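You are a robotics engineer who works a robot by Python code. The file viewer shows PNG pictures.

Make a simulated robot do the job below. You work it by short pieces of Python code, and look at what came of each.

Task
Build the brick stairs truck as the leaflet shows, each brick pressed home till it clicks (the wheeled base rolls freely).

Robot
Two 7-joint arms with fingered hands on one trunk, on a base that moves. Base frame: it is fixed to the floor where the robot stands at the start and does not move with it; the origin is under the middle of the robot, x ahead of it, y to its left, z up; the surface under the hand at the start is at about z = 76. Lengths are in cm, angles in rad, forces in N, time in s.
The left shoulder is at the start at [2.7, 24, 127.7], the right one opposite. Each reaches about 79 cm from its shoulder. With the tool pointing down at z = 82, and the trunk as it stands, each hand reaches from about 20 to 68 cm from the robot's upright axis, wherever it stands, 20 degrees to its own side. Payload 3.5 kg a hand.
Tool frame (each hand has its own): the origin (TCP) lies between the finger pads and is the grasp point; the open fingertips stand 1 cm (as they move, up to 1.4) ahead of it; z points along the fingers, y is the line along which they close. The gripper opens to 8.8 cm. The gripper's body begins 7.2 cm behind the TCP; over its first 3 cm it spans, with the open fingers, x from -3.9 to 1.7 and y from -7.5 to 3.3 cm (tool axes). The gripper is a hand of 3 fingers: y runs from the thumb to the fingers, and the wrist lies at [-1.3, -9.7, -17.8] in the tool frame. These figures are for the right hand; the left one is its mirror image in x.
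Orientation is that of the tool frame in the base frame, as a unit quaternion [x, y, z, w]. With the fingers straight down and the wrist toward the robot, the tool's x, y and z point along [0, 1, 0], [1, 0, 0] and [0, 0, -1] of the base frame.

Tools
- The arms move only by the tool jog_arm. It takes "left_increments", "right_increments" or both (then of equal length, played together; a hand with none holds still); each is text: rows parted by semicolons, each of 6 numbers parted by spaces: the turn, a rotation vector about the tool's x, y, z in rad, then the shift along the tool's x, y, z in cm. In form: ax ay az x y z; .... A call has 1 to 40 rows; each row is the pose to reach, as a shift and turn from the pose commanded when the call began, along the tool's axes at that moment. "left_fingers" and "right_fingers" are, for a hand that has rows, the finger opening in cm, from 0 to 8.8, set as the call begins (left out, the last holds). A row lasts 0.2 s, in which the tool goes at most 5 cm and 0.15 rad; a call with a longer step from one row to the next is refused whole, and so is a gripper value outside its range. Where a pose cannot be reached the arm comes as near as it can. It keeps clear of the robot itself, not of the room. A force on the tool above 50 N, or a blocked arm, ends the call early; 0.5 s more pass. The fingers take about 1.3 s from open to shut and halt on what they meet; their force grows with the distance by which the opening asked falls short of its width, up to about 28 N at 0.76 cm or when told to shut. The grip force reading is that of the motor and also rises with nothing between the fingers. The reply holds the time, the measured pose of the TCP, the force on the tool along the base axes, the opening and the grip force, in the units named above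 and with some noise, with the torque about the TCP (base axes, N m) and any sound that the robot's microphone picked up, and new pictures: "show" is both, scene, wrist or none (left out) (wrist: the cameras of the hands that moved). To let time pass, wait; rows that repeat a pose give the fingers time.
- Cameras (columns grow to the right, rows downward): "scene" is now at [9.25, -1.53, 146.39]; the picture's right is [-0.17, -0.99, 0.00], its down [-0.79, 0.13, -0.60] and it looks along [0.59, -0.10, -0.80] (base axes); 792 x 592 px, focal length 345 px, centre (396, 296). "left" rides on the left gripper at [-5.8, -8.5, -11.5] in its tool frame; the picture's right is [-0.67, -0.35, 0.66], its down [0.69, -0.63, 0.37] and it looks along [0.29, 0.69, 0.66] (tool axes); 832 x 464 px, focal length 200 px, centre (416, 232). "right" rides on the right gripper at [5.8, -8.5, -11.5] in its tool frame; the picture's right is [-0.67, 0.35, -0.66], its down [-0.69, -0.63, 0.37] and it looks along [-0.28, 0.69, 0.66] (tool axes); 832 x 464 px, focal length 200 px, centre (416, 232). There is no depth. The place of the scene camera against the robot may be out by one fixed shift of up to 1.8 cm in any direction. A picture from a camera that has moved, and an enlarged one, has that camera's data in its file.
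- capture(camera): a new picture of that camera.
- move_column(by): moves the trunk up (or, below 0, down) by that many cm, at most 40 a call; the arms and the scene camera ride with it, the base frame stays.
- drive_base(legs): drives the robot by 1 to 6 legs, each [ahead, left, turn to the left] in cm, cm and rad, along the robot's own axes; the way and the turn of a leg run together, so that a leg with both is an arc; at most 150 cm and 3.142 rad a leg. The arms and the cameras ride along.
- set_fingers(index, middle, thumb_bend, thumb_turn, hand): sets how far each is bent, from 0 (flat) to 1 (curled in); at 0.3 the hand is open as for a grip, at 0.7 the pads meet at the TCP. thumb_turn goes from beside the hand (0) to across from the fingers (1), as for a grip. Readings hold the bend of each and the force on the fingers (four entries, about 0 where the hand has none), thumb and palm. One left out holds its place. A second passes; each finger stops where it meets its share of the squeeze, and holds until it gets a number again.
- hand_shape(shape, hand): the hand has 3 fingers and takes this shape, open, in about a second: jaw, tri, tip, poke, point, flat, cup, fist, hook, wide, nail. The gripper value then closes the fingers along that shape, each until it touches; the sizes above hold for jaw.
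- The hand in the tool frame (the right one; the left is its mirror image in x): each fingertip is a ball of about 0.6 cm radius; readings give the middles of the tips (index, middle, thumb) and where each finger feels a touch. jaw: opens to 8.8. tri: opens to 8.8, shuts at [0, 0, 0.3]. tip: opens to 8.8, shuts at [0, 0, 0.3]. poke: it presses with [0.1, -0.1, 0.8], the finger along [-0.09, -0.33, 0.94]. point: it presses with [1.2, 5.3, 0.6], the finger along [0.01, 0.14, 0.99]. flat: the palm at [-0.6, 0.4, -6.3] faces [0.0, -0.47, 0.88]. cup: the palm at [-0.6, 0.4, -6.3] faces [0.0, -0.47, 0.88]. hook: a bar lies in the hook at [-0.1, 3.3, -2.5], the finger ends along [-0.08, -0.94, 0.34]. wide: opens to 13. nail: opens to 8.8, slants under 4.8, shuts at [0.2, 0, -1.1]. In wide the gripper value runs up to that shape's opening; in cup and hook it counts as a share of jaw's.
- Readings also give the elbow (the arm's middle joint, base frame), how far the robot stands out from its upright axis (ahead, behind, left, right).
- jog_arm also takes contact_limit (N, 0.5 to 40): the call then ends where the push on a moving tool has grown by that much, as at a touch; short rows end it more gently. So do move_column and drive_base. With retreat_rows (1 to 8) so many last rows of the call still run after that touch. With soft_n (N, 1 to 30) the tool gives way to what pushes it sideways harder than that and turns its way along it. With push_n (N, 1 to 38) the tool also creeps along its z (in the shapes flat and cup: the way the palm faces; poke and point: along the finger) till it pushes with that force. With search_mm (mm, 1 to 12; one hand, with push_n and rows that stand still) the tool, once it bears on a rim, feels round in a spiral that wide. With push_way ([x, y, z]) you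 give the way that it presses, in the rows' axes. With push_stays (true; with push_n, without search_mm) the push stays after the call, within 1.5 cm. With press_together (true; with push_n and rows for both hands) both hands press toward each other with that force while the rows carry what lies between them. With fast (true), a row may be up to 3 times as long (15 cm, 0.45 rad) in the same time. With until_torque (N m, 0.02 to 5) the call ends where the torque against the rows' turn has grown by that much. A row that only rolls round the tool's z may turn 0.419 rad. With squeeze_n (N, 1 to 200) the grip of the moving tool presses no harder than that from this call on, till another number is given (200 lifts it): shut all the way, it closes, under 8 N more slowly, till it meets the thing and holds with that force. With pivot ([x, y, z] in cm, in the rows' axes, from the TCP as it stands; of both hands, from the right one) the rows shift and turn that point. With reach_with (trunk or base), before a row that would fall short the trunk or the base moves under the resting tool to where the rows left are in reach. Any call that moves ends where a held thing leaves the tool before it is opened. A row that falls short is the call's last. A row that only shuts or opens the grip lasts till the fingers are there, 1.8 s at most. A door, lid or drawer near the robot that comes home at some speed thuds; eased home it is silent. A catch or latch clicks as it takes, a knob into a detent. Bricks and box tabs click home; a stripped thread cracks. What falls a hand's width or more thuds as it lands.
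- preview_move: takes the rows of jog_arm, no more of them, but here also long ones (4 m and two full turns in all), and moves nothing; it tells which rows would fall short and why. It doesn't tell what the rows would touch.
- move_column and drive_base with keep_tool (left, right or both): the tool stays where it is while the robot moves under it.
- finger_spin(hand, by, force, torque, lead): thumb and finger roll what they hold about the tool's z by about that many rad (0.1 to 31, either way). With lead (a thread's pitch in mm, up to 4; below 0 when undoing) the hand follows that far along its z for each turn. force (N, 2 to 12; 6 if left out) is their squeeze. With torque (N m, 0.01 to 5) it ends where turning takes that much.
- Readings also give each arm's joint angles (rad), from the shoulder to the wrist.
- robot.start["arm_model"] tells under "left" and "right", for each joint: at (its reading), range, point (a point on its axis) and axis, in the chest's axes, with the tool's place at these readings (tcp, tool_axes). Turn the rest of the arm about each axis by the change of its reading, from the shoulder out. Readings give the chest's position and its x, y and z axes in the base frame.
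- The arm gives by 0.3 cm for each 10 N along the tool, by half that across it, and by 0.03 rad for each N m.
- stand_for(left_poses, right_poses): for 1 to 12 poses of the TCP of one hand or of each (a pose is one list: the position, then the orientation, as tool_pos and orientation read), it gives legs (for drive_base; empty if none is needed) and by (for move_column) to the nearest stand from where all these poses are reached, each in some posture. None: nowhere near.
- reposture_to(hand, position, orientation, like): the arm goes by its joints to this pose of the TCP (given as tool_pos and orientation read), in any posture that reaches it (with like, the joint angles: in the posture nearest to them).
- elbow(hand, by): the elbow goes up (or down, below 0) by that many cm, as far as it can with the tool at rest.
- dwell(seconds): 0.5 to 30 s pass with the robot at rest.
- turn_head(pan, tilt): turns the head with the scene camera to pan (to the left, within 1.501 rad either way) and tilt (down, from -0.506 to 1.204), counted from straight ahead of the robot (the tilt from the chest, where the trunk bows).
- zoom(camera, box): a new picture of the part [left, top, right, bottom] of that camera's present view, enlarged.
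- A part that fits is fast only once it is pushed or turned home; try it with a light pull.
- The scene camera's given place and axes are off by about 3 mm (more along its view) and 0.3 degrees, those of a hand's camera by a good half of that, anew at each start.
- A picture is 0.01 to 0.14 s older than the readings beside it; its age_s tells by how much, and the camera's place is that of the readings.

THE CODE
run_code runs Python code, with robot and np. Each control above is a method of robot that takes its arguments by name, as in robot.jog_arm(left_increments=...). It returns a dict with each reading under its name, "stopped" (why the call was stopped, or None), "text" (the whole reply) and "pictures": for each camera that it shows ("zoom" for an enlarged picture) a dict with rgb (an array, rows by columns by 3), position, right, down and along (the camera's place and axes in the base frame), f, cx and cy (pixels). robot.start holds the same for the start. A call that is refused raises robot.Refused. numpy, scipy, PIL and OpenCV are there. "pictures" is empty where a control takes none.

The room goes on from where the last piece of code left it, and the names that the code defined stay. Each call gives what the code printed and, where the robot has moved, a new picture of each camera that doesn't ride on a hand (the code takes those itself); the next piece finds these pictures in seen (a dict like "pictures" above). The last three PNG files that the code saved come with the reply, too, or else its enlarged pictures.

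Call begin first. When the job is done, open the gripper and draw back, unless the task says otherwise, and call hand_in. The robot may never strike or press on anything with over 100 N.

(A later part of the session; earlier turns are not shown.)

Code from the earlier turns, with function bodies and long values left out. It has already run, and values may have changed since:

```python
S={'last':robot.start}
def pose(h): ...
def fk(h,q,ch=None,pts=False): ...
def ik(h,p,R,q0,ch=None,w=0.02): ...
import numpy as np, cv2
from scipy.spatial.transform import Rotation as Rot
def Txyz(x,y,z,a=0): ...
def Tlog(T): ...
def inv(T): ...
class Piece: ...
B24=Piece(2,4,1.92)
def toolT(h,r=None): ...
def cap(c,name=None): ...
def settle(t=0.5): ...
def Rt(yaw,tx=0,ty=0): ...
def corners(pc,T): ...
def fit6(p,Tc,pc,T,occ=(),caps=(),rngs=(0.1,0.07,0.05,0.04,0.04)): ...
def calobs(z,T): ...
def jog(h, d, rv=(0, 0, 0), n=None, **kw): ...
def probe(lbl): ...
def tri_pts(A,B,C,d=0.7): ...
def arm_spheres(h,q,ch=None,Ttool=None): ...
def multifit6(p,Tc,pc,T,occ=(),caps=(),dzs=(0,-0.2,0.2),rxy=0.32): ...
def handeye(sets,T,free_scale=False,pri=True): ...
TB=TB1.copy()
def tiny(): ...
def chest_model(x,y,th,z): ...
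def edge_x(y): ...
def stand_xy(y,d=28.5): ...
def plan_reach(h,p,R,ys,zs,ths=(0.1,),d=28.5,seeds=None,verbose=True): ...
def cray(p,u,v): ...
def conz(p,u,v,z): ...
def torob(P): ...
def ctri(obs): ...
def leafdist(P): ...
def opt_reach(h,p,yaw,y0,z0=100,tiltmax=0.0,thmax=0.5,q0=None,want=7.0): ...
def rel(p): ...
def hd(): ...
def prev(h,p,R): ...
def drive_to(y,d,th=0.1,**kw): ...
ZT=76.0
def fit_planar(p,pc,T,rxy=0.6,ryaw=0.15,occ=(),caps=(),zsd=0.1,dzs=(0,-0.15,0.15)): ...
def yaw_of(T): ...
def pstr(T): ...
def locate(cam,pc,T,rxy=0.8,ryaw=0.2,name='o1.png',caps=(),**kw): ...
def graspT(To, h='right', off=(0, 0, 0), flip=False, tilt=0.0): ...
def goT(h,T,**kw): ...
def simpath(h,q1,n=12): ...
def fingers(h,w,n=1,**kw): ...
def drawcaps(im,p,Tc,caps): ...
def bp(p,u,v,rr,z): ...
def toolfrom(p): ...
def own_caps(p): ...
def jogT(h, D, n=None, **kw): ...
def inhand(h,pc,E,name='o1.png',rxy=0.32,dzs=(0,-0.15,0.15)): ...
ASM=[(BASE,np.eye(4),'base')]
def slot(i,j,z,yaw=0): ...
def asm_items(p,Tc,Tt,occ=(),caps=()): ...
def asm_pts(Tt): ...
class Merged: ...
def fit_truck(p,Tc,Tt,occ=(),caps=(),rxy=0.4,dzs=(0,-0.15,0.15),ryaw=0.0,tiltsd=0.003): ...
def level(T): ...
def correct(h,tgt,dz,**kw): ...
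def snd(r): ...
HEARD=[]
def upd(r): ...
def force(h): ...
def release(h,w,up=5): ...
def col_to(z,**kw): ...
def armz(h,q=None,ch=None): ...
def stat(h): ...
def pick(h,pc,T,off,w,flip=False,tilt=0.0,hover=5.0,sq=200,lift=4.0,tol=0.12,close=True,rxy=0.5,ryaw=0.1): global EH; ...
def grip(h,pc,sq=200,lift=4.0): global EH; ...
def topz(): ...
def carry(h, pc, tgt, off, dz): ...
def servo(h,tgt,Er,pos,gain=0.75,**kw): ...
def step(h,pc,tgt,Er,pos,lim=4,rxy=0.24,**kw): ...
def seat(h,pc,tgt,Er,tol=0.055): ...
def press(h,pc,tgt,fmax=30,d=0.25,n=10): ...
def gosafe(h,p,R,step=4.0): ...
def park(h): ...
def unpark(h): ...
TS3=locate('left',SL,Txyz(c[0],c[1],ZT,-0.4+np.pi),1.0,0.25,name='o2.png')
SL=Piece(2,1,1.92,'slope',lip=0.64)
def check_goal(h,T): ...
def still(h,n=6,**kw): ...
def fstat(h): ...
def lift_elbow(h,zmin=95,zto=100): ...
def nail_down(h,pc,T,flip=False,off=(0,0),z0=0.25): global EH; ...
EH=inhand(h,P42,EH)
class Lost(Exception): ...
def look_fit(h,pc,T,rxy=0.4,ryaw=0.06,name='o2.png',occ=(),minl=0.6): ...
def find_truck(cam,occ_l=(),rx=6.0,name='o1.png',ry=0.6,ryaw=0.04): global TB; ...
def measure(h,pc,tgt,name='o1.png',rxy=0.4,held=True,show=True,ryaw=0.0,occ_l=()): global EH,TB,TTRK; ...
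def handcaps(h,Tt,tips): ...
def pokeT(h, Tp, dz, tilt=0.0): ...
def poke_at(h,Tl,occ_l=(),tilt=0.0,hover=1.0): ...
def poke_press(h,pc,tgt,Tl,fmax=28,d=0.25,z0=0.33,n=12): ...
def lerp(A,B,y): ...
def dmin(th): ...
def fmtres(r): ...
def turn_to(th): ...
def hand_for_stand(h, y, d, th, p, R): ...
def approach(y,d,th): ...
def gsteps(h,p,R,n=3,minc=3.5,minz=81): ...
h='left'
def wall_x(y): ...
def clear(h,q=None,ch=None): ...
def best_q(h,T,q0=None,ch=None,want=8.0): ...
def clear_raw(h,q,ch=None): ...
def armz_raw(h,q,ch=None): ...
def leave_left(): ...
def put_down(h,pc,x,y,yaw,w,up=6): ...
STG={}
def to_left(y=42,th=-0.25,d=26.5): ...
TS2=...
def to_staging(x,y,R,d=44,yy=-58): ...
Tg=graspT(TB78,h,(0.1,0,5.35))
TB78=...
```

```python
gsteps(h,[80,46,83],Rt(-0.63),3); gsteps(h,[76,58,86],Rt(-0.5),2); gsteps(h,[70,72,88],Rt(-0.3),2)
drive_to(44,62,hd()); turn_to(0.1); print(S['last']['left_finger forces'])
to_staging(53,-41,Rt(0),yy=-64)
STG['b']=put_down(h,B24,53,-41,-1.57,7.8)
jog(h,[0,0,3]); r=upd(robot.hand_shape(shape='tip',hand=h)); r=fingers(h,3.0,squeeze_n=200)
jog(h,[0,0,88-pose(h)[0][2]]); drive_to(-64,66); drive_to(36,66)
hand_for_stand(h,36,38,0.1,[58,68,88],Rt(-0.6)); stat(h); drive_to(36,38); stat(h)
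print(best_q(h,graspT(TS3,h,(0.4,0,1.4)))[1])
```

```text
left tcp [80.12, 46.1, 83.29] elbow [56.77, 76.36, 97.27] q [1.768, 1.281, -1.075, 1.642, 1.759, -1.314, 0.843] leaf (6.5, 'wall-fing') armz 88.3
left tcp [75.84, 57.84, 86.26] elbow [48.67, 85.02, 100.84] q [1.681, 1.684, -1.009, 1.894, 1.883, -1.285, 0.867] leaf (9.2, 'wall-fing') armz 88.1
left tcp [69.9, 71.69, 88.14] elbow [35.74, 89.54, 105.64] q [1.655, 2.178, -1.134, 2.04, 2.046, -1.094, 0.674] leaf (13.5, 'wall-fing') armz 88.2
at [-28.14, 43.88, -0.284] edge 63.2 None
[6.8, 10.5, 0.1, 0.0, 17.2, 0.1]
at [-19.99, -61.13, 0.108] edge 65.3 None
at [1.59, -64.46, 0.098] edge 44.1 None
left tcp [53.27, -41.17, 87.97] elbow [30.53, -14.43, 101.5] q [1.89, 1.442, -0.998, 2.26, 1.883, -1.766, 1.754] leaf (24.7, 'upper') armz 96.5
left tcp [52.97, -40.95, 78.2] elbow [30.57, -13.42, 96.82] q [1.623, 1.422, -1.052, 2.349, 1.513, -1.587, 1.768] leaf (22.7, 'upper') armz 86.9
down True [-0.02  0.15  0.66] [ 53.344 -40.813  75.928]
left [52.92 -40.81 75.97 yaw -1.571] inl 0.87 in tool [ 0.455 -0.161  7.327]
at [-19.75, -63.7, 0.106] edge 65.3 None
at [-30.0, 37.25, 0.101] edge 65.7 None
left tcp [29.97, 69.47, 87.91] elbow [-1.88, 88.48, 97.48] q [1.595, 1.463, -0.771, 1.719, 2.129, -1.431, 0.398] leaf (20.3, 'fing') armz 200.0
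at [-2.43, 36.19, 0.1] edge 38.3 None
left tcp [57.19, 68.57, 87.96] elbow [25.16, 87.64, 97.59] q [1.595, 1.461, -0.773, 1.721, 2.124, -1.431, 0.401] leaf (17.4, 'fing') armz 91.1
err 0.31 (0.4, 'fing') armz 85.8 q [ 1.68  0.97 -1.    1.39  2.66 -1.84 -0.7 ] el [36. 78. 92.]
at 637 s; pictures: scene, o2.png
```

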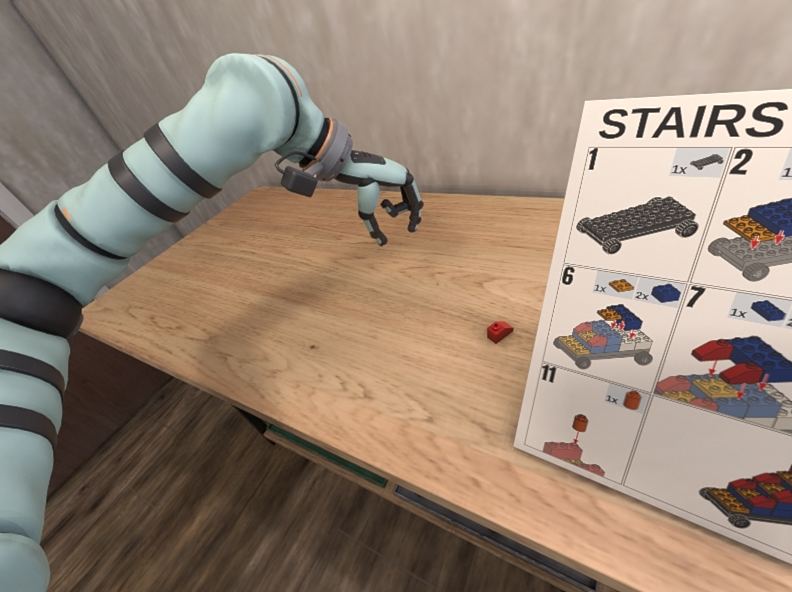

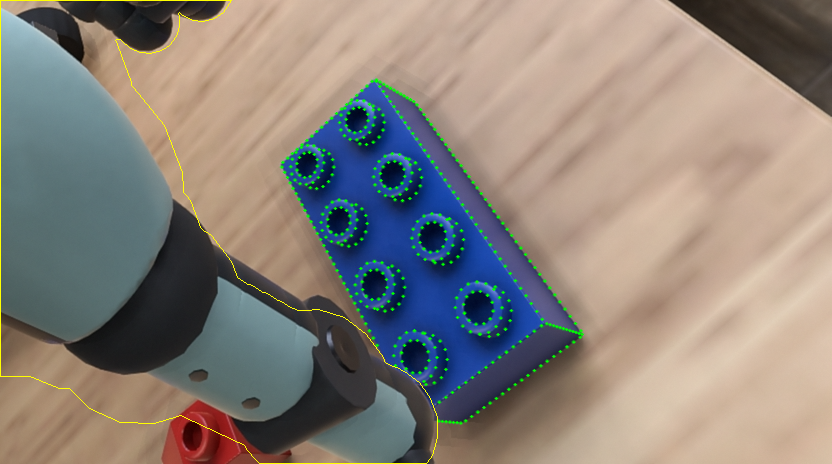

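```python
def arm_spheres(h,q,ch=None,Ttool=None):
    pos,Rt_,P=fk(h,q,ch,pts=True); out=[]; m=1 if h=='right' else -1; s=S['last'][h+'_width']/2+0.7
    for A,B,r,nm in ((P[1],P[3],6.0,'upper'),(P[3],P[5],5.5,'fore'),(P[5],P[6],5.0,'wrist')):
        for t in np.linspace(0,1,max(2,int(np.linalg.norm(B-A)/3))): out.append((A+(B-A)*t,r,nm))
    for c,r,nm in (([-1.3,-7,-14],4.5,'hand'),([-1,-3,-9],4.2,'hand'),([5.8,-8.5,-11.5],2.6,'cam'),([0,3.3,-5],2.2,'fing'),([0,-4,-4],1.6,'thumb'),([0,s,0],1.0,'fing'),([0,-s,0],1,'thumb')):
        out.append((pos+Rt_.apply(np.array(c)*[m,1,1]),r,nm))
    return out
print(best_q(h,graspT(TS3,h,(0.4,0,1.4)))[1])
gsteps(h,[58,62,84],Rt(-1.5),3)
Tg=graspT(TS3,h,(0.4,0,5.4)); gsteps(h,Tg[:3,3],Rot.from_matrix(Tg[:3,:3]),3,minc=2)
check_goal(h,graspT(TS3,h,(0.4,0,1.4)))
TS3=pick(h,SL,TS3,(0.4,0,1.4),3.0,sq=12,rxy=0.7,ryaw=0.1,hover=4,lift=3)
```

```text
err 0.21 (2.9, 'fing') armz 85.7 q [ 1.67  0.96 -0.99  1.39  2.65 -1.84 -0.7 ] el [36. 78. 92.]
left tcp [58.0, 62.12, 84.09] elbow [33.18, 81.91, 93.02] q [1.625, 1.108, -0.747, 1.368, 2.559, -1.854, -0.356] leaf (10.7, 'fing') armz 87.1
left tcp [55.02, 54.4, 81.18] elbow [36.21, 77.47, 91.34] q [1.662, 0.918, -0.812, 1.377, 2.69, -2.044, -0.513] leaf (3.7, 'fing') armz 85.5
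goal: ik err 0.00 (2.7, 'fing') armz 82.9 [ 1.57  0.89 -0.8   1.38  2.6  -1.99 -0.59] every row is in reach
left tcp [55.08, 54.6, 80.98] elbow [36.34, 77.5, 91.37] q [1.655, 0.92, -0.805, 1.377, 2.688, -2.039, -0.522] leaf (3.8, 'fing') armz 85.3
left [55.46 54.25 75.89 yaw 2.733] inl 0.96 in tool [0.322 0.18  5.14 ]
left [55.46 54.31 75.85 yaw 2.740] inl 0.96 in tool [0.469 0.028 3.651]
left [55.57 54.28 75.95 yaw 2.741] inl 0.91 in tool [ 0.396 -0.14   1.512]
left [55.44 54.19 75.95 yaw 2.739] inl 0.91 in tool [0.406 0.01  1.381]
left tcp [54.96, 54.46, 77.24] elbow [36.01, 77.55, 89.27] q [1.578, 0.897, -0.796, 1.4, 2.594, -1.984, -0.564] leaf (2.8, 'fing') armz 83.1
F [0.04, -0.12, -0.05]
grip 1.2 [10.6, 0.0, 0.1, 0.0, 10.7, 0.0] [[-0.08, 1.3, 0.34], [0.78, -0.25, -4.74], [0.01, -1.07, 0.19]] [0.01, -0.23, 0.11]
[10.7, 0.0, 0.0, 0.0, 10.7, 0.0]
in hand [ 0.014 -0.     0.014] [0.38  0.178 1.304] inl 0.93 [0.037 0.073 0.081 0.012 0.009 0.013]
at 651 s; pictures: scene, o2.png, o1.png
```

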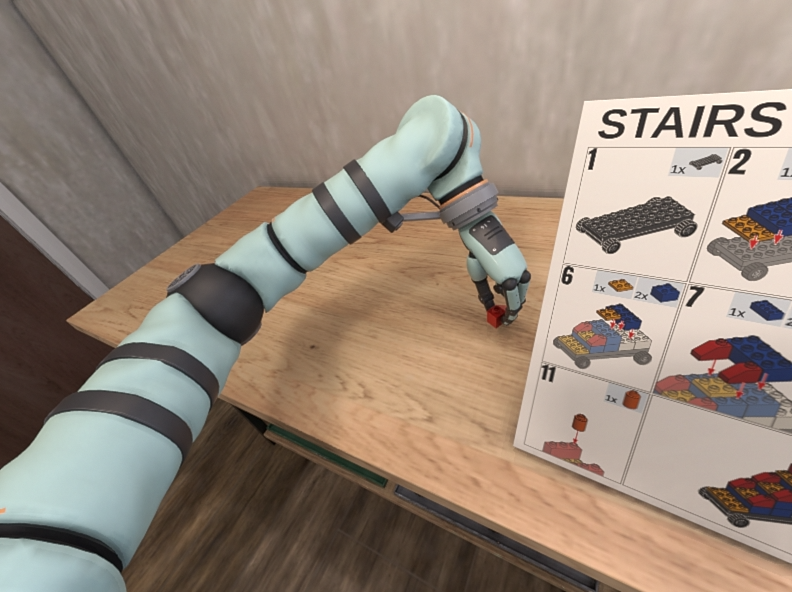

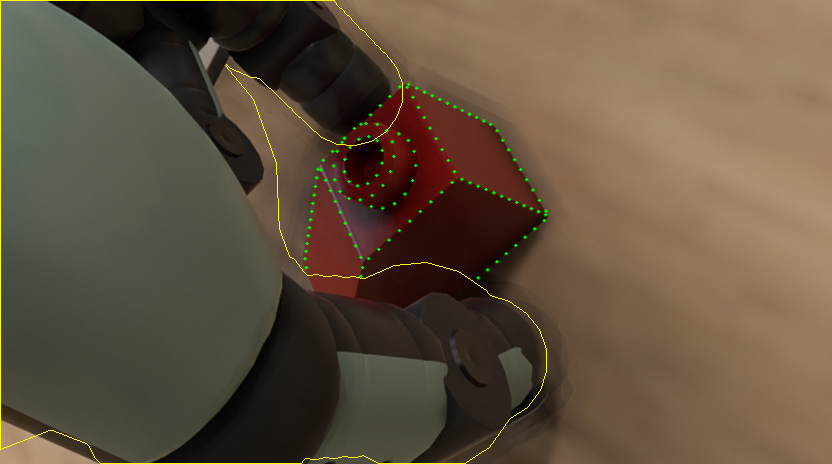

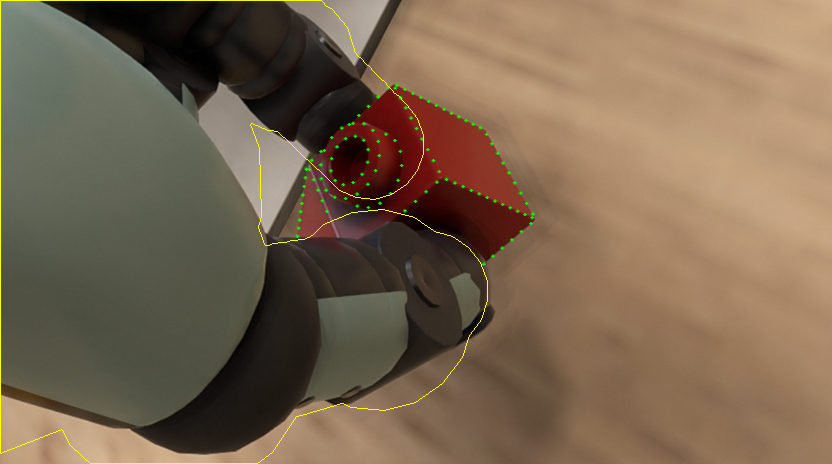

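```python
gsteps(h,[58,64,86],Rt(-1.4),2,minc=2); gsteps(h,[58,70,88],Rt(-0.4),3)
drive_to(36,66); print(S['last']['left_finger forces'])
to_staging(52,-21,Rt(0),yy=-54)
STG['s3']=put_down(h,SL,52,-21,-1.57,3.0)
jog(h,[0,0,5]); drive_to(-40,68); r=col_to(117); stat('left'); stat('right')
r=upd(robot.hand_shape(shape='jaw',hand='left')); fingers('left',4.0,squeeze_n=200)
r=upd(robot.turn_head(pan=0.0,tilt=0.75))
```

```text
left tcp [58.04, 63.9, 85.89] elbow [32.15, 82.98, 94.39] q [1.639, 1.164, -0.737, 1.381, 2.553, -1.838, -0.284] leaf (11.9, 'fing') armz 88.1
left tcp [58.07, 70.0, 87.95] elbow [24.72, 87.76, 97.76] q [1.606, 1.477, -0.794, 1.737, 2.002, -1.428, 0.609] leaf (17.3, 'cam') armz 91.3
at [-29.65, 36.07, 0.093] edge 65.4 None
[10.8, 0.0, 0.0, 0.0, 10.8, 0.0]
at [-22.14, -52.58, 0.082] edge 66.6 None
at [-0.11, -54.81, 0.101] edge 44.9 None
left tcp [51.26, -21.08, 88.09] elbow [20.13, -0.76, 101.63] q [1.609, 1.761, -0.812, 2.21, 1.887, -1.491, 1.318] leaf (23.1, 'hand') armz 96.6
left tcp [51.73, -21.31, 77.92] elbow [20.97, -0.44, 98.98] q [1.37, 1.712, -0.899, 2.281, 1.482, -1.255, 1.401] leaf (20.7, 'fore') armz 86.5
down True [0.35 0.02 0.04] [ 52.089 -21.008  75.978]
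left [51.94 -20.98 75.92 yaw -1.577] inl 0.93 in tool [ 0.083 -0.039  7.396]
at [-24.6, -39.52, 0.088] edge 67.8 None
chest [-25.28, -39.34, 119.59] None L [27.08, -6.69, 110.37] R [-12.78, -84.58, 72.47] [58.8, 25.7, 55.0, 49.6] (30.5, 'fing') (97.5, 'upper')
left tcp [27.08, -6.69, 110.37] elbow [-6.26, 10.72, 123.19] q [1.265, 1.33, -0.887, 1.834, 1.663, -1.466, 1.175] leaf (30.5, 'fing') armz 200.0
right tcp [-12.78, -84.58, 72.47] elbow [-41.15, -62.97, 97.91] q [-0.763, -0.052, 0.693, 2.014, -2.436, 1.031, 2.091] leaf (97.5, 'upper') armz 200.0
at 686 s; pictures: scene, o2.png
```

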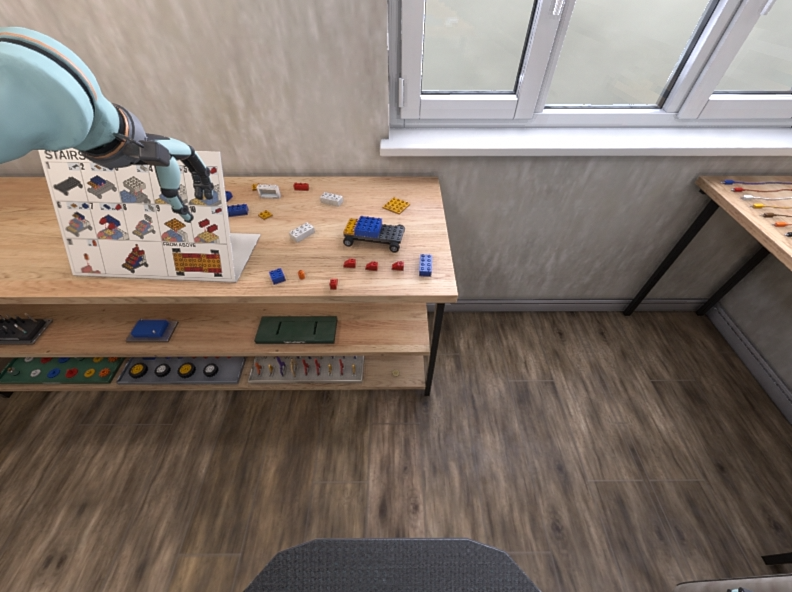

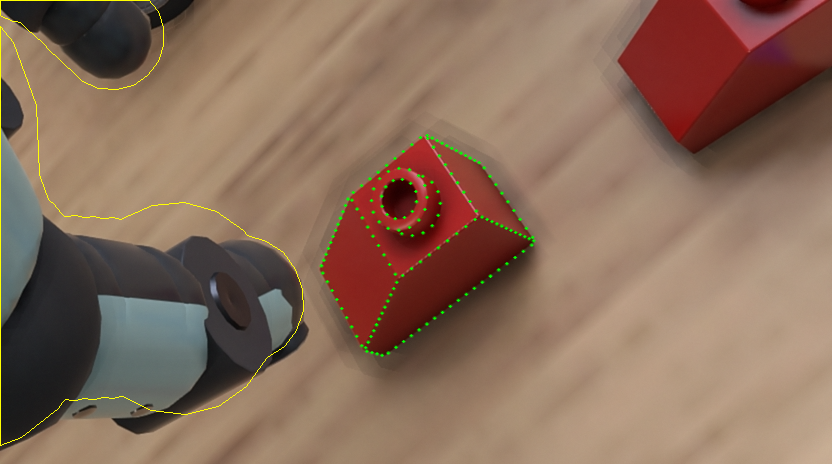

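```python
r=upd(robot.turn_head(pan=-1.3,tilt=0.7)); p=cap('scene','s1.png')
r=upd(robot.turn_head(pan=0.0,tilt=0.75))
park('left'); drive_to(-10,68)
unpark('right')
```

```text
left tcp [-20.83, 6.99, 70.89] elbow [-30.69, 13.98, 115.31] q [-0.372, 1.513, -1.175, 2.028, -0.604, -1.075, 2.857] leaf (58.7, 'fing') armz 200.0
at [-28.4, -9.48, 0.081] edge 68.6 None
NOT MOVED right hand would fall short: row 4, 5 (row 4: joint 5 at its end (1 is at the shoulder); short by 2.4 cm and 0.017 rad; another posture of the arm reaches the last pose; with reach_with the robot looks for a place from which the rows are in reach)
right tcp [-16.3, -54.54, 72.69] elbow [-44.63, -32.82, 97.55] q [-0.771, -0.052, 0.695, 2.035, -2.436, 1.042, 2.1] leaf (81.0, 'fing') armz 200.0
at 700 s; pictures: scene, s1.png
```

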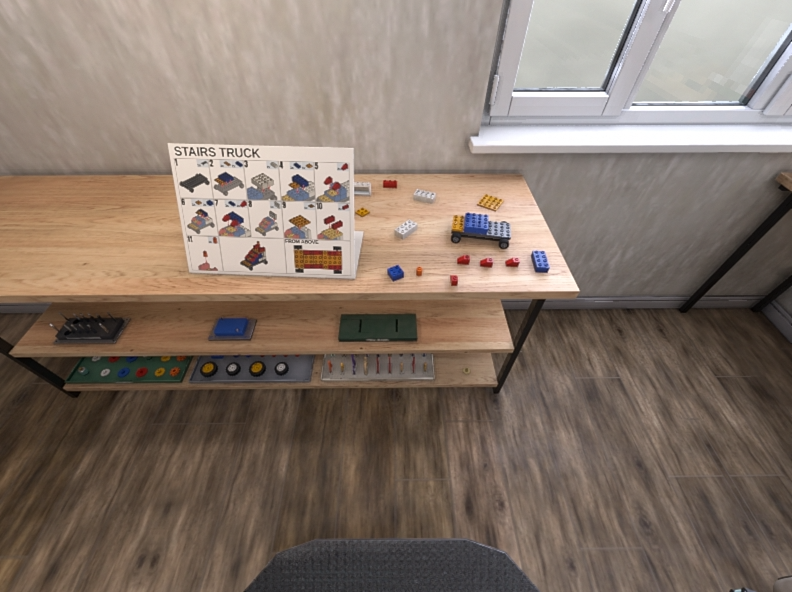

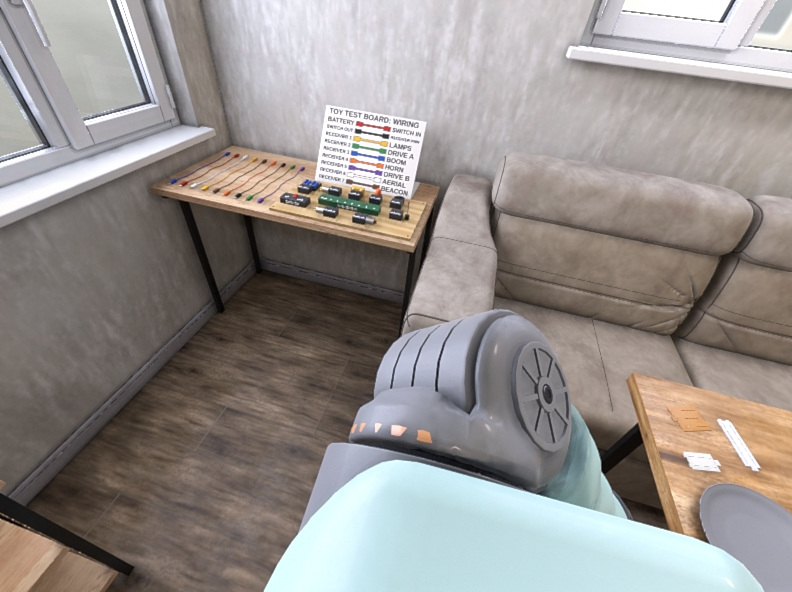

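```python
for nm,uv in (('tab corner',(632,377)),('tab near',(680,535)),('sofa arm front',(405,320)),('sofa seat',(580,410))):
    print(nm,[np.round(conz(p,*uv,z)).tolist() for z in (42,60,74)])
q,e=ik('right',rel([30,-40,76]),Rt(hd()),np.array([0.0,0.8,-0.6,1.9,0.5,-1.0,1.0])); print(q,e); out=simpath('right',q)
r=upd(robot.reposture_to(hand='right',position=list(rel([30,-40,76])),orientation=list(Rt(hd()).as_quat()),like=list(q))); print(r['stopped']); stat('right')
gosafe('right',rel([48,-26,100]),Rt(hd()+0.3)); lift_elbow('right',100,106); stat('right'); tiny()
```

```text
tab corner [[-82.0, -152.0, 42.0], [-70.0, -133.0, 60.0], [-61.0, -118.0, 74.0]]
tab near [[-86.0, -102.0, 42.0], [-74.0, -92.0, 60.0], [-64.0, -84.0, 74.0]]
sofa arm front [[4.0, -144.0, 42.0], [-0.0, -126.0, 60.0], [-4.0, -113.0, 74.0]]
sofa seat [[-63.0, -130.0, 42.0], [-54.0, -115.0, 60.0], [-48.0, -103.0, 74.0]]
[-0.384  1.171 -0.264  2.049  0.545 -0.701  1.007] 2.0091067845847018e-05
min z 71.8, leaflet 58.6, max x 16.2 tcp range [-16.508 -54.39   72.868] [ 11.44  -45.656  86.94 ]
None
right tcp [4.67, -46.97, 75.92] elbow [-27.61, -60.61, 107.37] q [-0.403, 1.159, -0.243, 2.07, 0.55, -0.717, 0.998] leaf (61.5, 'fing') armz 200.0
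right tcp [21.48, -31.38, 100.07] elbow [-5.1, -57.67, 112.49] q [0.714, 1.236, -0.492, 2.1, 1.489, -1.475, 1.04] leaf (43.9, 'fing') armz 200.0
at 706 s; pictures: scene, none.png
```

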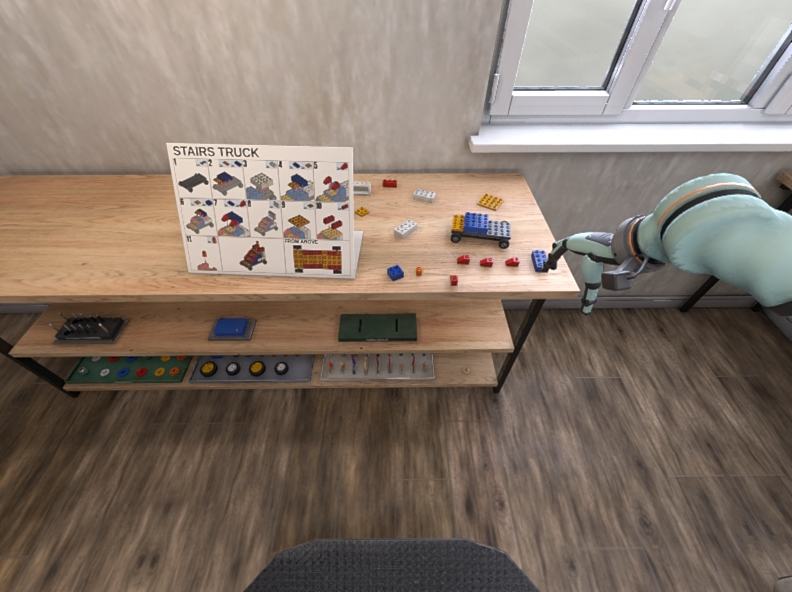

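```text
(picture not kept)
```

```python
h='right'
drive_to(-7,34); turn_to(0.1); drive_to(-7,25); stat(h); stat('left')
r=col_to(112); lift_elbow(h,98,103); stat(h)
r=upd(robot.turn_head(pan=-0.1,tilt=0.7))
TW2=locate('scene',B24,Txyz(81.3,-10,ZT,1.27-np.pi/2),1.2,0.2,name='o1.png')
print(best_q(h,graspT(TW2,h,(-0.1,0,1.35)))[1])
Tg=graspT(TW2,h,(-0.1,0,8)); gsteps(h,Tg[:3,3],Rot.from_matrix(Tg[:3,:3]),3)
if check_goal(h,graspT(TW2,h,(-0.1,0,1.35))): pick(h,B24,TW2,(-0.1,0,1.35),7.8)
```

```text
at [6.61, -6.87, 0.102] edge 33.5 None
at [15.35, -6.52, 0.105] edge 24.8 None
right tcp [65.77, -27.79, 100.1] elbow [39.36, -54.85, 112.55] q [0.712, 1.237, -0.49, 2.101, 1.489, -1.475, 1.042] leaf (27.4, 'wall-fing') armz 106.6
left tcp [19.18, 39.37, 70.9] elbow [8.62, 46.46, 115.74] q [-0.374, 1.515, -1.175, 2.03, -0.606, -1.077, 2.859] leaf (18.2, 'fing') armz 200.0
chest [18.0, -6.84, 111.47] None L [19.13, 39.3, 64.04] R [65.66, -27.82, 93.32] [54.4, 24.2, 54.3, 58.2] (19.3, 'fing') (27.5, 'wall-fing')
right tcp [65.66, -27.82, 93.32] elbow [40.63, -55.85, 110.3] q [0.864, 1.457, -0.627, 2.213, 1.492, -1.306, 1.115] leaf (27.5, 'wall-fing') armz 101.8
scene [80.83 -10.17 75.99 yaw -0.288] inl 0.85 s 0.63
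err 0.01 (12.1, 'wall-hand') armz 85.7 q [ 1.26  0.51 -0.97  0.79  1.97 -1.12 -0.6 ] el [ 54. -33. 101.]
right tcp [80.56, -10.33, 84.03] elbow [54.05, -34.62, 101.54] q [1.25, 0.565, -0.761, 0.979, 1.857, -1.342, -0.372] leaf (12.3, 'wall-hand') armz 92.7
goal: ik err 0.00 (12.1, 'wall-hand') armz 85.7 [ 1.2   0.46 -0.76  0.79  1.81 -1.22 -0.57] every row is in reach
right tcp [80.8, -10.16, 82.13] elbow [54.11, -34.21, 101.04] q [1.236, 0.538, -0.757, 0.934, 1.84, -1.314, -0.419] leaf (12.3, 'wall-hand') armz 90.8
right [80.90 -10.18 75.87 yaw -0.292] inl 0.92 in tool [-0.034 -0.01   6.264]
right [80.73 -10.08 75.94 yaw -0.290] inl 0.91 in tool [ 0.076 -0.058  3.587]
right [80.86 -10.06 75.93 yaw -0.290] inl 0.92 in tool [-0.231 -0.073  1.377]
right [80.82 -10.16 75.77 yaw -0.292] inl 0.93 in tool [-0.067 -0.028  1.286]
right tcp [80.74, -10.09, 77.2] elbow [53.38, -32.33, 98.97] q [1.185, 0.468, -0.745, 0.819, 1.794, -1.227, -0.553] leaf (12.4, 'wall-hand') armz 85.7
F [0.26, 0.05, 0.5]
grip 5.16 [16.4, 10.2, 0.0, 0.0, 26.6, 0.1] [[0.39, 3.6, 0.3], [-0.93, 3.58, 0.23], [-0.04, -3.42, 0.31]] [-0.2, 0.06, 0.0]
[17.0, 10.6, 0.1, 0.0, 27.6, 0.0]
in hand [-0.004  0.011  0.016] [-0.077  0.14   1.297] inl 0.92 [0.016 0.038 0.04  0.006 0.005 0.003]
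at 726 s; pictures: scene, o2.png, o1.png
```

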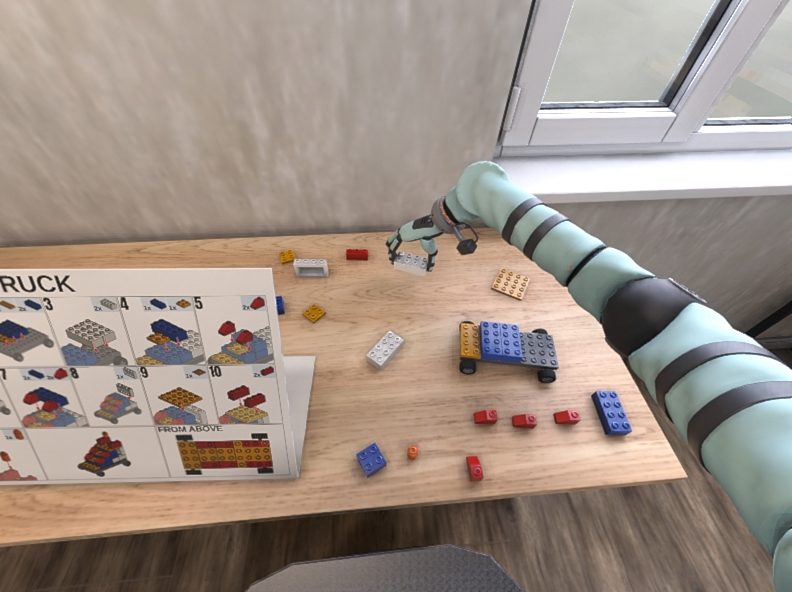

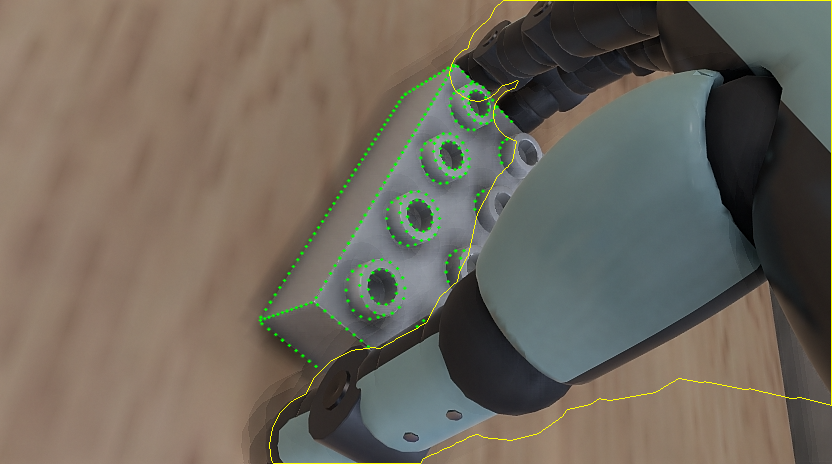

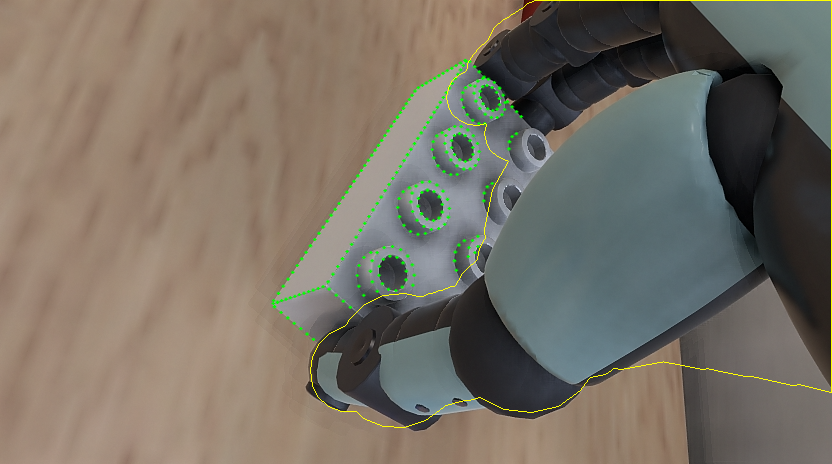

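```python
def carry(h,pc,tgt,off,dz,n=3):
    zs=topz()+2.5; Tn=toolT(h)@EH; Tg=TB@tgt@Txyz(off[0],off[1],dz)
    up=max(0,zs-Tn[2,3])
    if up>0.3: jog(h,[0,0,up])
    T1=Tg.copy(); T1[2,3]=max(zs,Tg[2,3]); T1=T1@inv(EH); gsteps(h,T1[:3,3],Rot.from_matrix(T1[:3,:3]),n); lift_elbow(h,98,103); settle()
    return measure(h,pc,tgt,rxy=0.56)
def put_on(h,pc,tgt,off,hn=2.33,low=1.0):
    Er=carry(h,pc,tgt,off,hn+0.9)
    Er,F=step(h,pc,tgt,Er,(off[0],off[1],hn+0.45))
    Er,F=step(h,pc,tgt,Er,(off[0]*0.8,off[1]*0.8,low))
    if F[2]>1.5: raise Lost('touched early')
    Er,F=seat(h,pc,tgt,Er); e=Tlog(Er)
    ok=np.abs(e[:2]).max()<0.11 and e[2]<0.42 and abs(e[5])<0.04 and np.abs(e[3:5]).max()<0.06
    print('seated',ok); return ok,Er
def finish(h,pc,tgt,name,w,up=6):
    release(h,w,up); ASM.append((pc,tgt,name)); settle(); measure(h,None,None,held=False)
tgt=slot(6.5,1.5,0)
ok,Er=put_on(h,B24,tgt,(0.35,0))
if ok:
    ok,Er=press(h,B24,tgt)
    if ok: finish(h,B24,tgt,'white67',7.6)
```

```text
right tcp [63.06, -29.48, 85.59] elbow [40.35, -55.72, 104.99] q [0.705, 1.309, -0.724, 2.314, 1.15, -1.67, 1.866] leaf (26.8, 'cam') armz 94.2
err [ 0.316  0.08   5.098 -0.003  0.006  0.008] inl 0.93/0.80 truck [63.52 -26.11 78.50 yaw -1.682] hand [-0.119  0.128  1.283]
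F [-0.08 -0.06  0.01] err [ 0.374  0.139  2.685 -0.004 -0.003  0.007] inl 0.93/0.81 truck [63.41 -26.19 78.57 yaw -1.679] hand [-0.116  0.13   1.288]
F [-0.01  0.06  0.05] err [ 0.4    0.086  1.067  0.002  0.005 -0.003] inl 0.93/0.82 truck [63.47 -26.23 78.52 yaw -1.681] hand [-0.115  0.121  1.28 ]
F [-0.21  0.19 -0.42] err [-0.026 -0.055  0.643  0.001  0.004  0.004] inl 0.94/0.85 truck [63.51 -26.24 78.50 yaw -1.683] hand [-0.085  0.078  1.268]
F [ 0.31 -0.2   3.65] err [-0.007 -0.008  0.345  0.001  0.004  0.001] inl 0.96/0.85 truck [63.38 -26.06 78.40 yaw -1.685] hand [-0.067  0.072  1.236]
seated True
F [ 0.36 -0.15  7.7 ] err [-0.016 -0.007  0.329  0.002  0.006 -0.   ] inl 0.95/0.84 truck [63.49 -25.90 78.44 yaw -1.684] hand [-0.06   0.072  1.209]
F [ 2.82  0.07 13.52] err [0.    0.001 0.294 0.004 0.001 0.001] inl 0.94/0.85 truck [63.42 -25.90 78.49 yaw -1.683] hand [-0.079  0.108  1.165]
F [ 2.78 -0.16 18.62] err [ 0.002 -0.     0.279  0.006  0.001  0.001] inl 0.92/0.84 truck [63.41 -26.02 78.47 yaw -1.684] hand [-0.119  0.124  1.125]
F [ 1.45 -0.18 21.  ] err [ 0.003  0.003  0.27   0.007 -0.001 -0.   ] inl 0.92/0.84 truck [63.40 -26.06 78.47 yaw -1.684] hand [-0.123  0.105  1.095]
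F [ 1.04 -0.02 20.14] err [ 0.004  0.021 -0.007  0.009  0.002  0.001] inl 0.95/0.82 truck [63.33 -25.98 78.52 yaw -1.684] hand [-0.125  0.119  1.109]
   >> 744.6 heard: click
F [ 2.25 -0.65 23.4 ] err [ 0.007  0.023 -0.024  0.006  0.004  0.001] inl 0.94/0.83 truck [63.32 -25.94 78.53 yaw -1.684] hand [-0.13   0.128  1.073]
CLICKED
released [ 3.5  -0.82  6.62] 7.73 [-0.27, -0.04, 0.27] [0.0, 0.0, 0.1, 0.1, 0.0, 0.0]
truck [63.35 -26.13 78.40 yaw -1.688] inl 0.81 [ 0.002 -0.002  0.   ]
at 752 s; pictures: scene, o1.png
```

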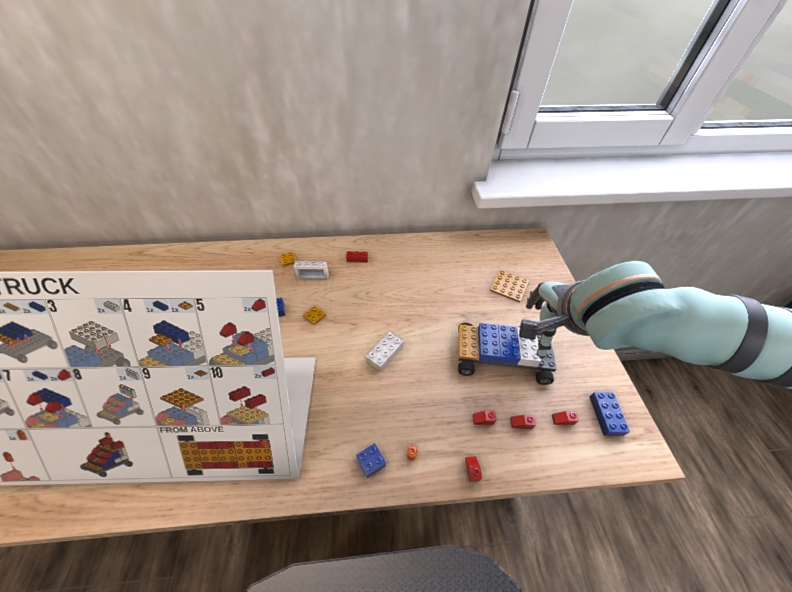

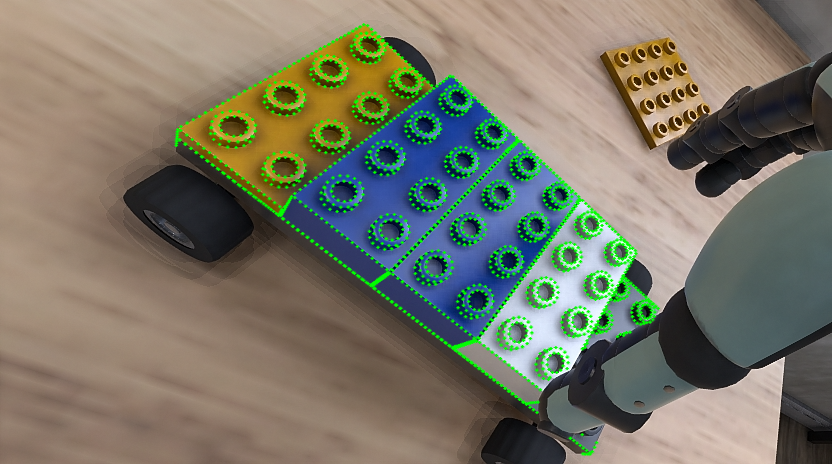

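```python
B42=Piece(4,2,1.92)
TW1=locate('scene',B42,Txyz(63.5,-5.3,ZT,0.918-np.pi/2),0.9,0.1,name=None)
Tg=graspT(TW1,h,(-0.1,0,9)); gsteps(h,Tg[:3,3],Rot.from_matrix(Tg[:3,:3]),3)
if check_goal(h,graspT(TW1,h,(-0.1,0,1.35))):
    pick(h,B42,TW1,(-0.1,0,1.35),4.8,sq=15)
    Tg=Txyz(73,-12,ZT+5,0.0)@inv(EH); gsteps(h,Tg[:3,3],Rot.from_matrix(Tg[:3,:3]),2)
    TW1=put_down(h,B42,73,-12,0.0,4.8)
```

```text
scene [63.55 -5.37 75.89 yaw -0.648] inl 0.88 s 0.59
right tcp [63.75, -5.39, 84.69] elbow [50.55, -41.31, 99.16] q [1.059, 0.747, -0.942, 1.955, 1.255, -1.367, 0.876] leaf (11.9, 'fing') armz 93.1
goal: ik err 0.00 (8.5, 'fing') armz 85.6 [ 0.93  0.68 -1.    1.84  1.06 -1.2   0.77] every row is in reach
right tcp [63.61, -5.22, 82.24] elbow [49.92, -41.47, 97.82] q [1.014, 0.73, -0.96, 1.93, 1.19, -1.323, 0.846] leaf (11.2, 'fing') armz 90.8
right [63.61 -5.26 75.87 yaw -0.651] inl 0.91 in tool [ 0.025 -0.005  6.423]
right [63.56 -5.36 75.91 yaw -0.652] inl 0.92 in tool [-0.011  0.101  3.575]
right [63.58 -5.26 75.92 yaw -0.655] inl 0.91 in tool [-0.213 -0.015  1.261]
right tcp [63.27, -5.19, 77.17] elbow [48.51, -40.67, 95.08] q [0.929, 0.677, -0.997, 1.848, 1.056, -1.22, 0.787] leaf (9.1, 'fing') armz 85.7
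F [0.31, 0.1, 0.2]
grip 2.49 [10.1, 4.4, 0.1, 0.0, 14.5, 0.0] [[0.38, 1.81, 0.44], [-1.01, 1.92, 0.33], [-0.06, -2.0, 0.15]] [-0.09, -0.01, -0.39]
[10.1, 4.5, 0.0, 0.1, 14.5, 0.0]
in hand [ 0.006 -0.009 -0.015] [-0.239 -0.086  1.213] inl 0.94 [0.013 0.025 0.032 0.006 0.005 0.004]
right tcp [72.85, -11.94, 82.47] elbow [51.74, -40.49, 100.69] q [1.127, 0.738, -0.862, 1.319, 2.019, -1.344, -0.485] leaf (18.5, 'wall-fore') armz 90.9
right tcp [72.78, -11.64, 77.87] elbow [51.18, -39.22, 98.4] q [1.075, 0.672, -0.866, 1.23, 1.969, -1.297, -0.586] leaf (17.5, 'fing') armz 86.4
down True [0.08 0.34 0.07] [ 73.199 -11.921  75.885]
right [73.14 -11.97 75.82 yaw 0.005] inl 0.91 in tool [-0.283 -0.097  7.148]
at 775 s; pictures: scene, o1.png, o2.png
```

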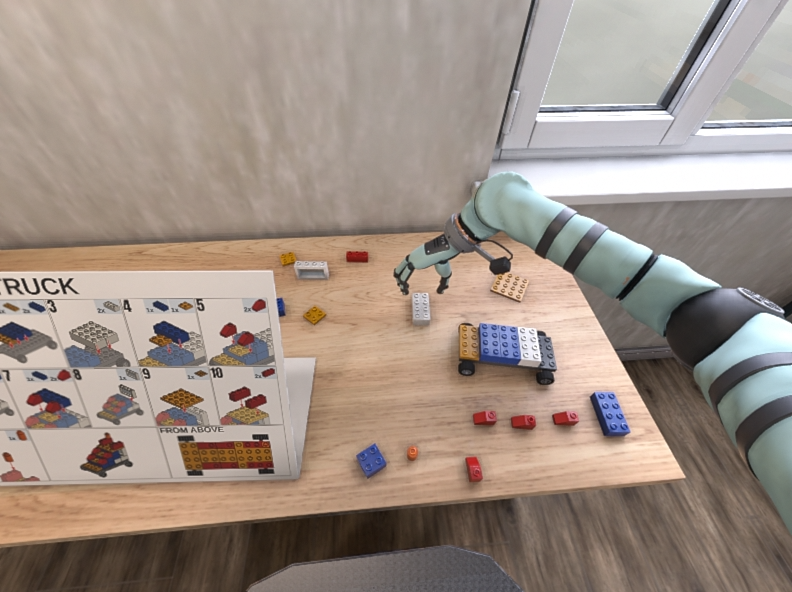

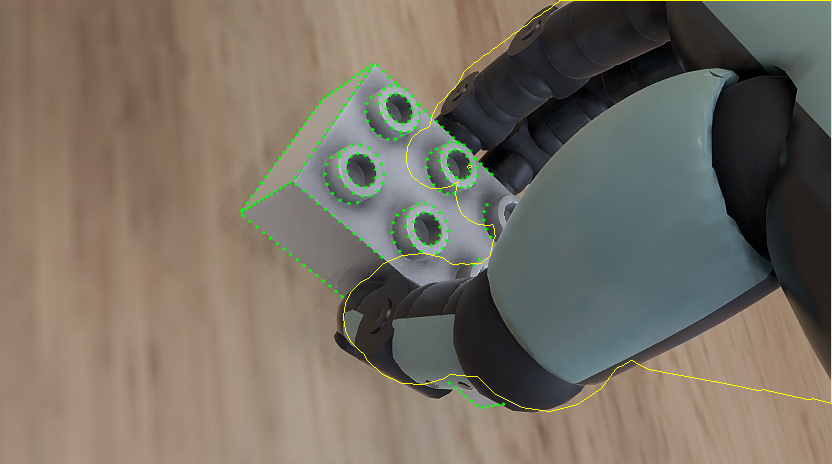

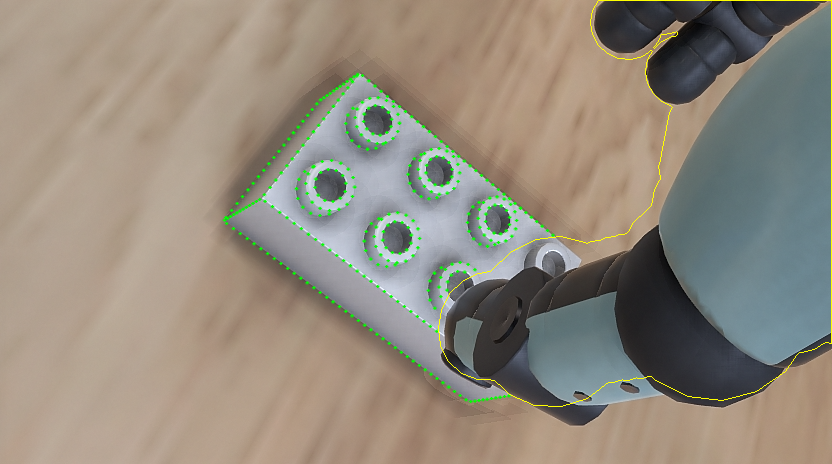

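```python
_ft=fit_truck
def fit_truck(p,Tc,Tt,occ=(),caps=(),rxy=0.4,dzs=(0,-0.15,0.15),ryaw=0.0,tiltsd=0.02):
    T,info=_ft(p,Tc,Tt,occ,caps,rxy,dzs,ryaw,tiltsd); S['tilt']=Tlog(inv(level(T))@T)[3:5]; return T,info
def press(h,pc,tgt,fmax=30,d=0.25,n=10):
    n0=len(HEARD)
    for k in range(n):
        r=jog(h,[0,0,-d]); F=force(h); print('F',F,end=' '); Er=measure(h,pc,tgt,rxy=0.24)
        if any('click' in s for _,s in HEARD[n0:]): print('CLICKED'); return True,Er
        if np.abs(S['tilt']).max()>0.015: print('TRUCK TILT',S['tilt']); break
        if F[2]>fmax or np.abs(Tlog(Er)[3:5]).max()>0.15 or r['stopped']: break
    return False,Er
TW=TW1@Txyz(0,0,0,-np.pi/2)
Tg=graspT(TW,h,(-0.3,0,7)); gsteps(h,Tg[:3,3],Rot.from_matrix(Tg[:3,:3]),3)
pick(h,B24,TW,(-0.3,0,1.35),7.8)
tgt=slot(8.5,1.5,0)
ok,Er=put_on(h,B24,tgt,(0.35,0))
```

```text
right tcp [73.36, -11.42, 82.72] elbow [51.32, -38.86, 99.05] q [1.1, 0.677, -0.96, 1.726, 1.058, -1.754, 1.778] leaf (13.5, 'cam') armz 91.4
right tcp [72.85, -11.73, 82.21] elbow [51.26, -39.41, 98.77] q [1.084, 0.688, -0.958, 1.735, 1.058, -1.738, 1.772] leaf (13.8, 'cam') armz 90.9
right [73.17 -11.95 75.94 yaw -1.568] inl 0.93 in tool [-0.236  0.24   6.395]
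right [73.08 -11.99 75.89 yaw -1.568] inl 0.91 in tool [-0.413 -0.032  3.426]
right [73.13 -12.03 75.88 yaw -1.569] inl 0.91 in tool [-0.181 -0.111  1.296]
right tcp [73.26, -11.67, 77.22] elbow [50.44, -38.84, 96.77] q [1.038, 0.648, -1.026, 1.641, 0.92, -1.6, 1.738] leaf (15.5, 'cam') armz 85.8
F [0.21, 0.18, 0.27]
grip 6.1 [13.6, 7.3, 0.0, 0.1, 21.0, 0.0] [[0.46, 3.48, 0.37], [-1.03, 3.42, 0.26], [0.02, -3.56, 0.31]] [-0.11, 0.28, -0.28]
[16.5, 10.0, 0.1, 0.0, 26.5, 0.0]
in hand [-0.01   0.01  -0.003] [-0.241 -0.019  1.292] inl 0.92 [0.018 0.043 0.045 0.006 0.006 0.004]
right tcp [62.7, -32.2, 85.24] elbow [38.77, -56.56, 107.18] q [0.66, 1.408, -0.724, 2.316, 1.121, -1.553, 1.84] leaf (29.3, 'cam') armz 93.8
err [-0.018 -0.055  4.816  0.005 -0.007 -0.012] inl 0.91/0.83 truck [63.35 -26.10 78.45 yaw -1.687] hand [-0.197 -0.051  1.281]
F [ 0.2  -0.1  -0.57] err [ 0.359  0.071  2.815 -0.002 -0.006 -0.   ] inl 0.92/0.82 truck [63.41 -25.97 78.51 yaw -1.688] hand [-0.217 -0.048  1.288]
F [ 0.31 -0.02  0.11] err [ 0.311 -0.081  1.068 -0.003 -0.008 -0.001] inl 0.91/0.86 truck [63.44 -26.09 78.59 yaw -1.688] hand [-0.212 -0.055  1.282]
F [ 0.06 -0.06 -0.2 ] err [ 0.035 -0.063  0.537 -0.007  0.002 -0.001] inl 0.92/0.88 truck [63.29 -26.05 78.48 yaw -1.688] hand [-0.2   -0.064  1.273]
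F [-0.26  0.03 -0.37] err [ 0.027  0.004  0.588 -0.004  0.003  0.019] inl 0.93/0.88 truck [63.45 -25.95 78.60 yaw -1.687] hand [-0.2   -0.081  1.266]
STOP stopped in row 1 (right hand): the force on the tool changed by as much as was asked; the commanded pose now lies on the row's line, as far along as the tool got
F [ 0.73 -0.01  1.95] err [ 0.016  0.002  0.331 -0.001 -0.007 -0.002] inl 0.88/0.87 truck [63.40 -25.98 78.49 yaw -1.677] hand [-0.265 -0.064  1.242]
seated True
at 799 s; pictures: scene, o2.png, o1.png
```

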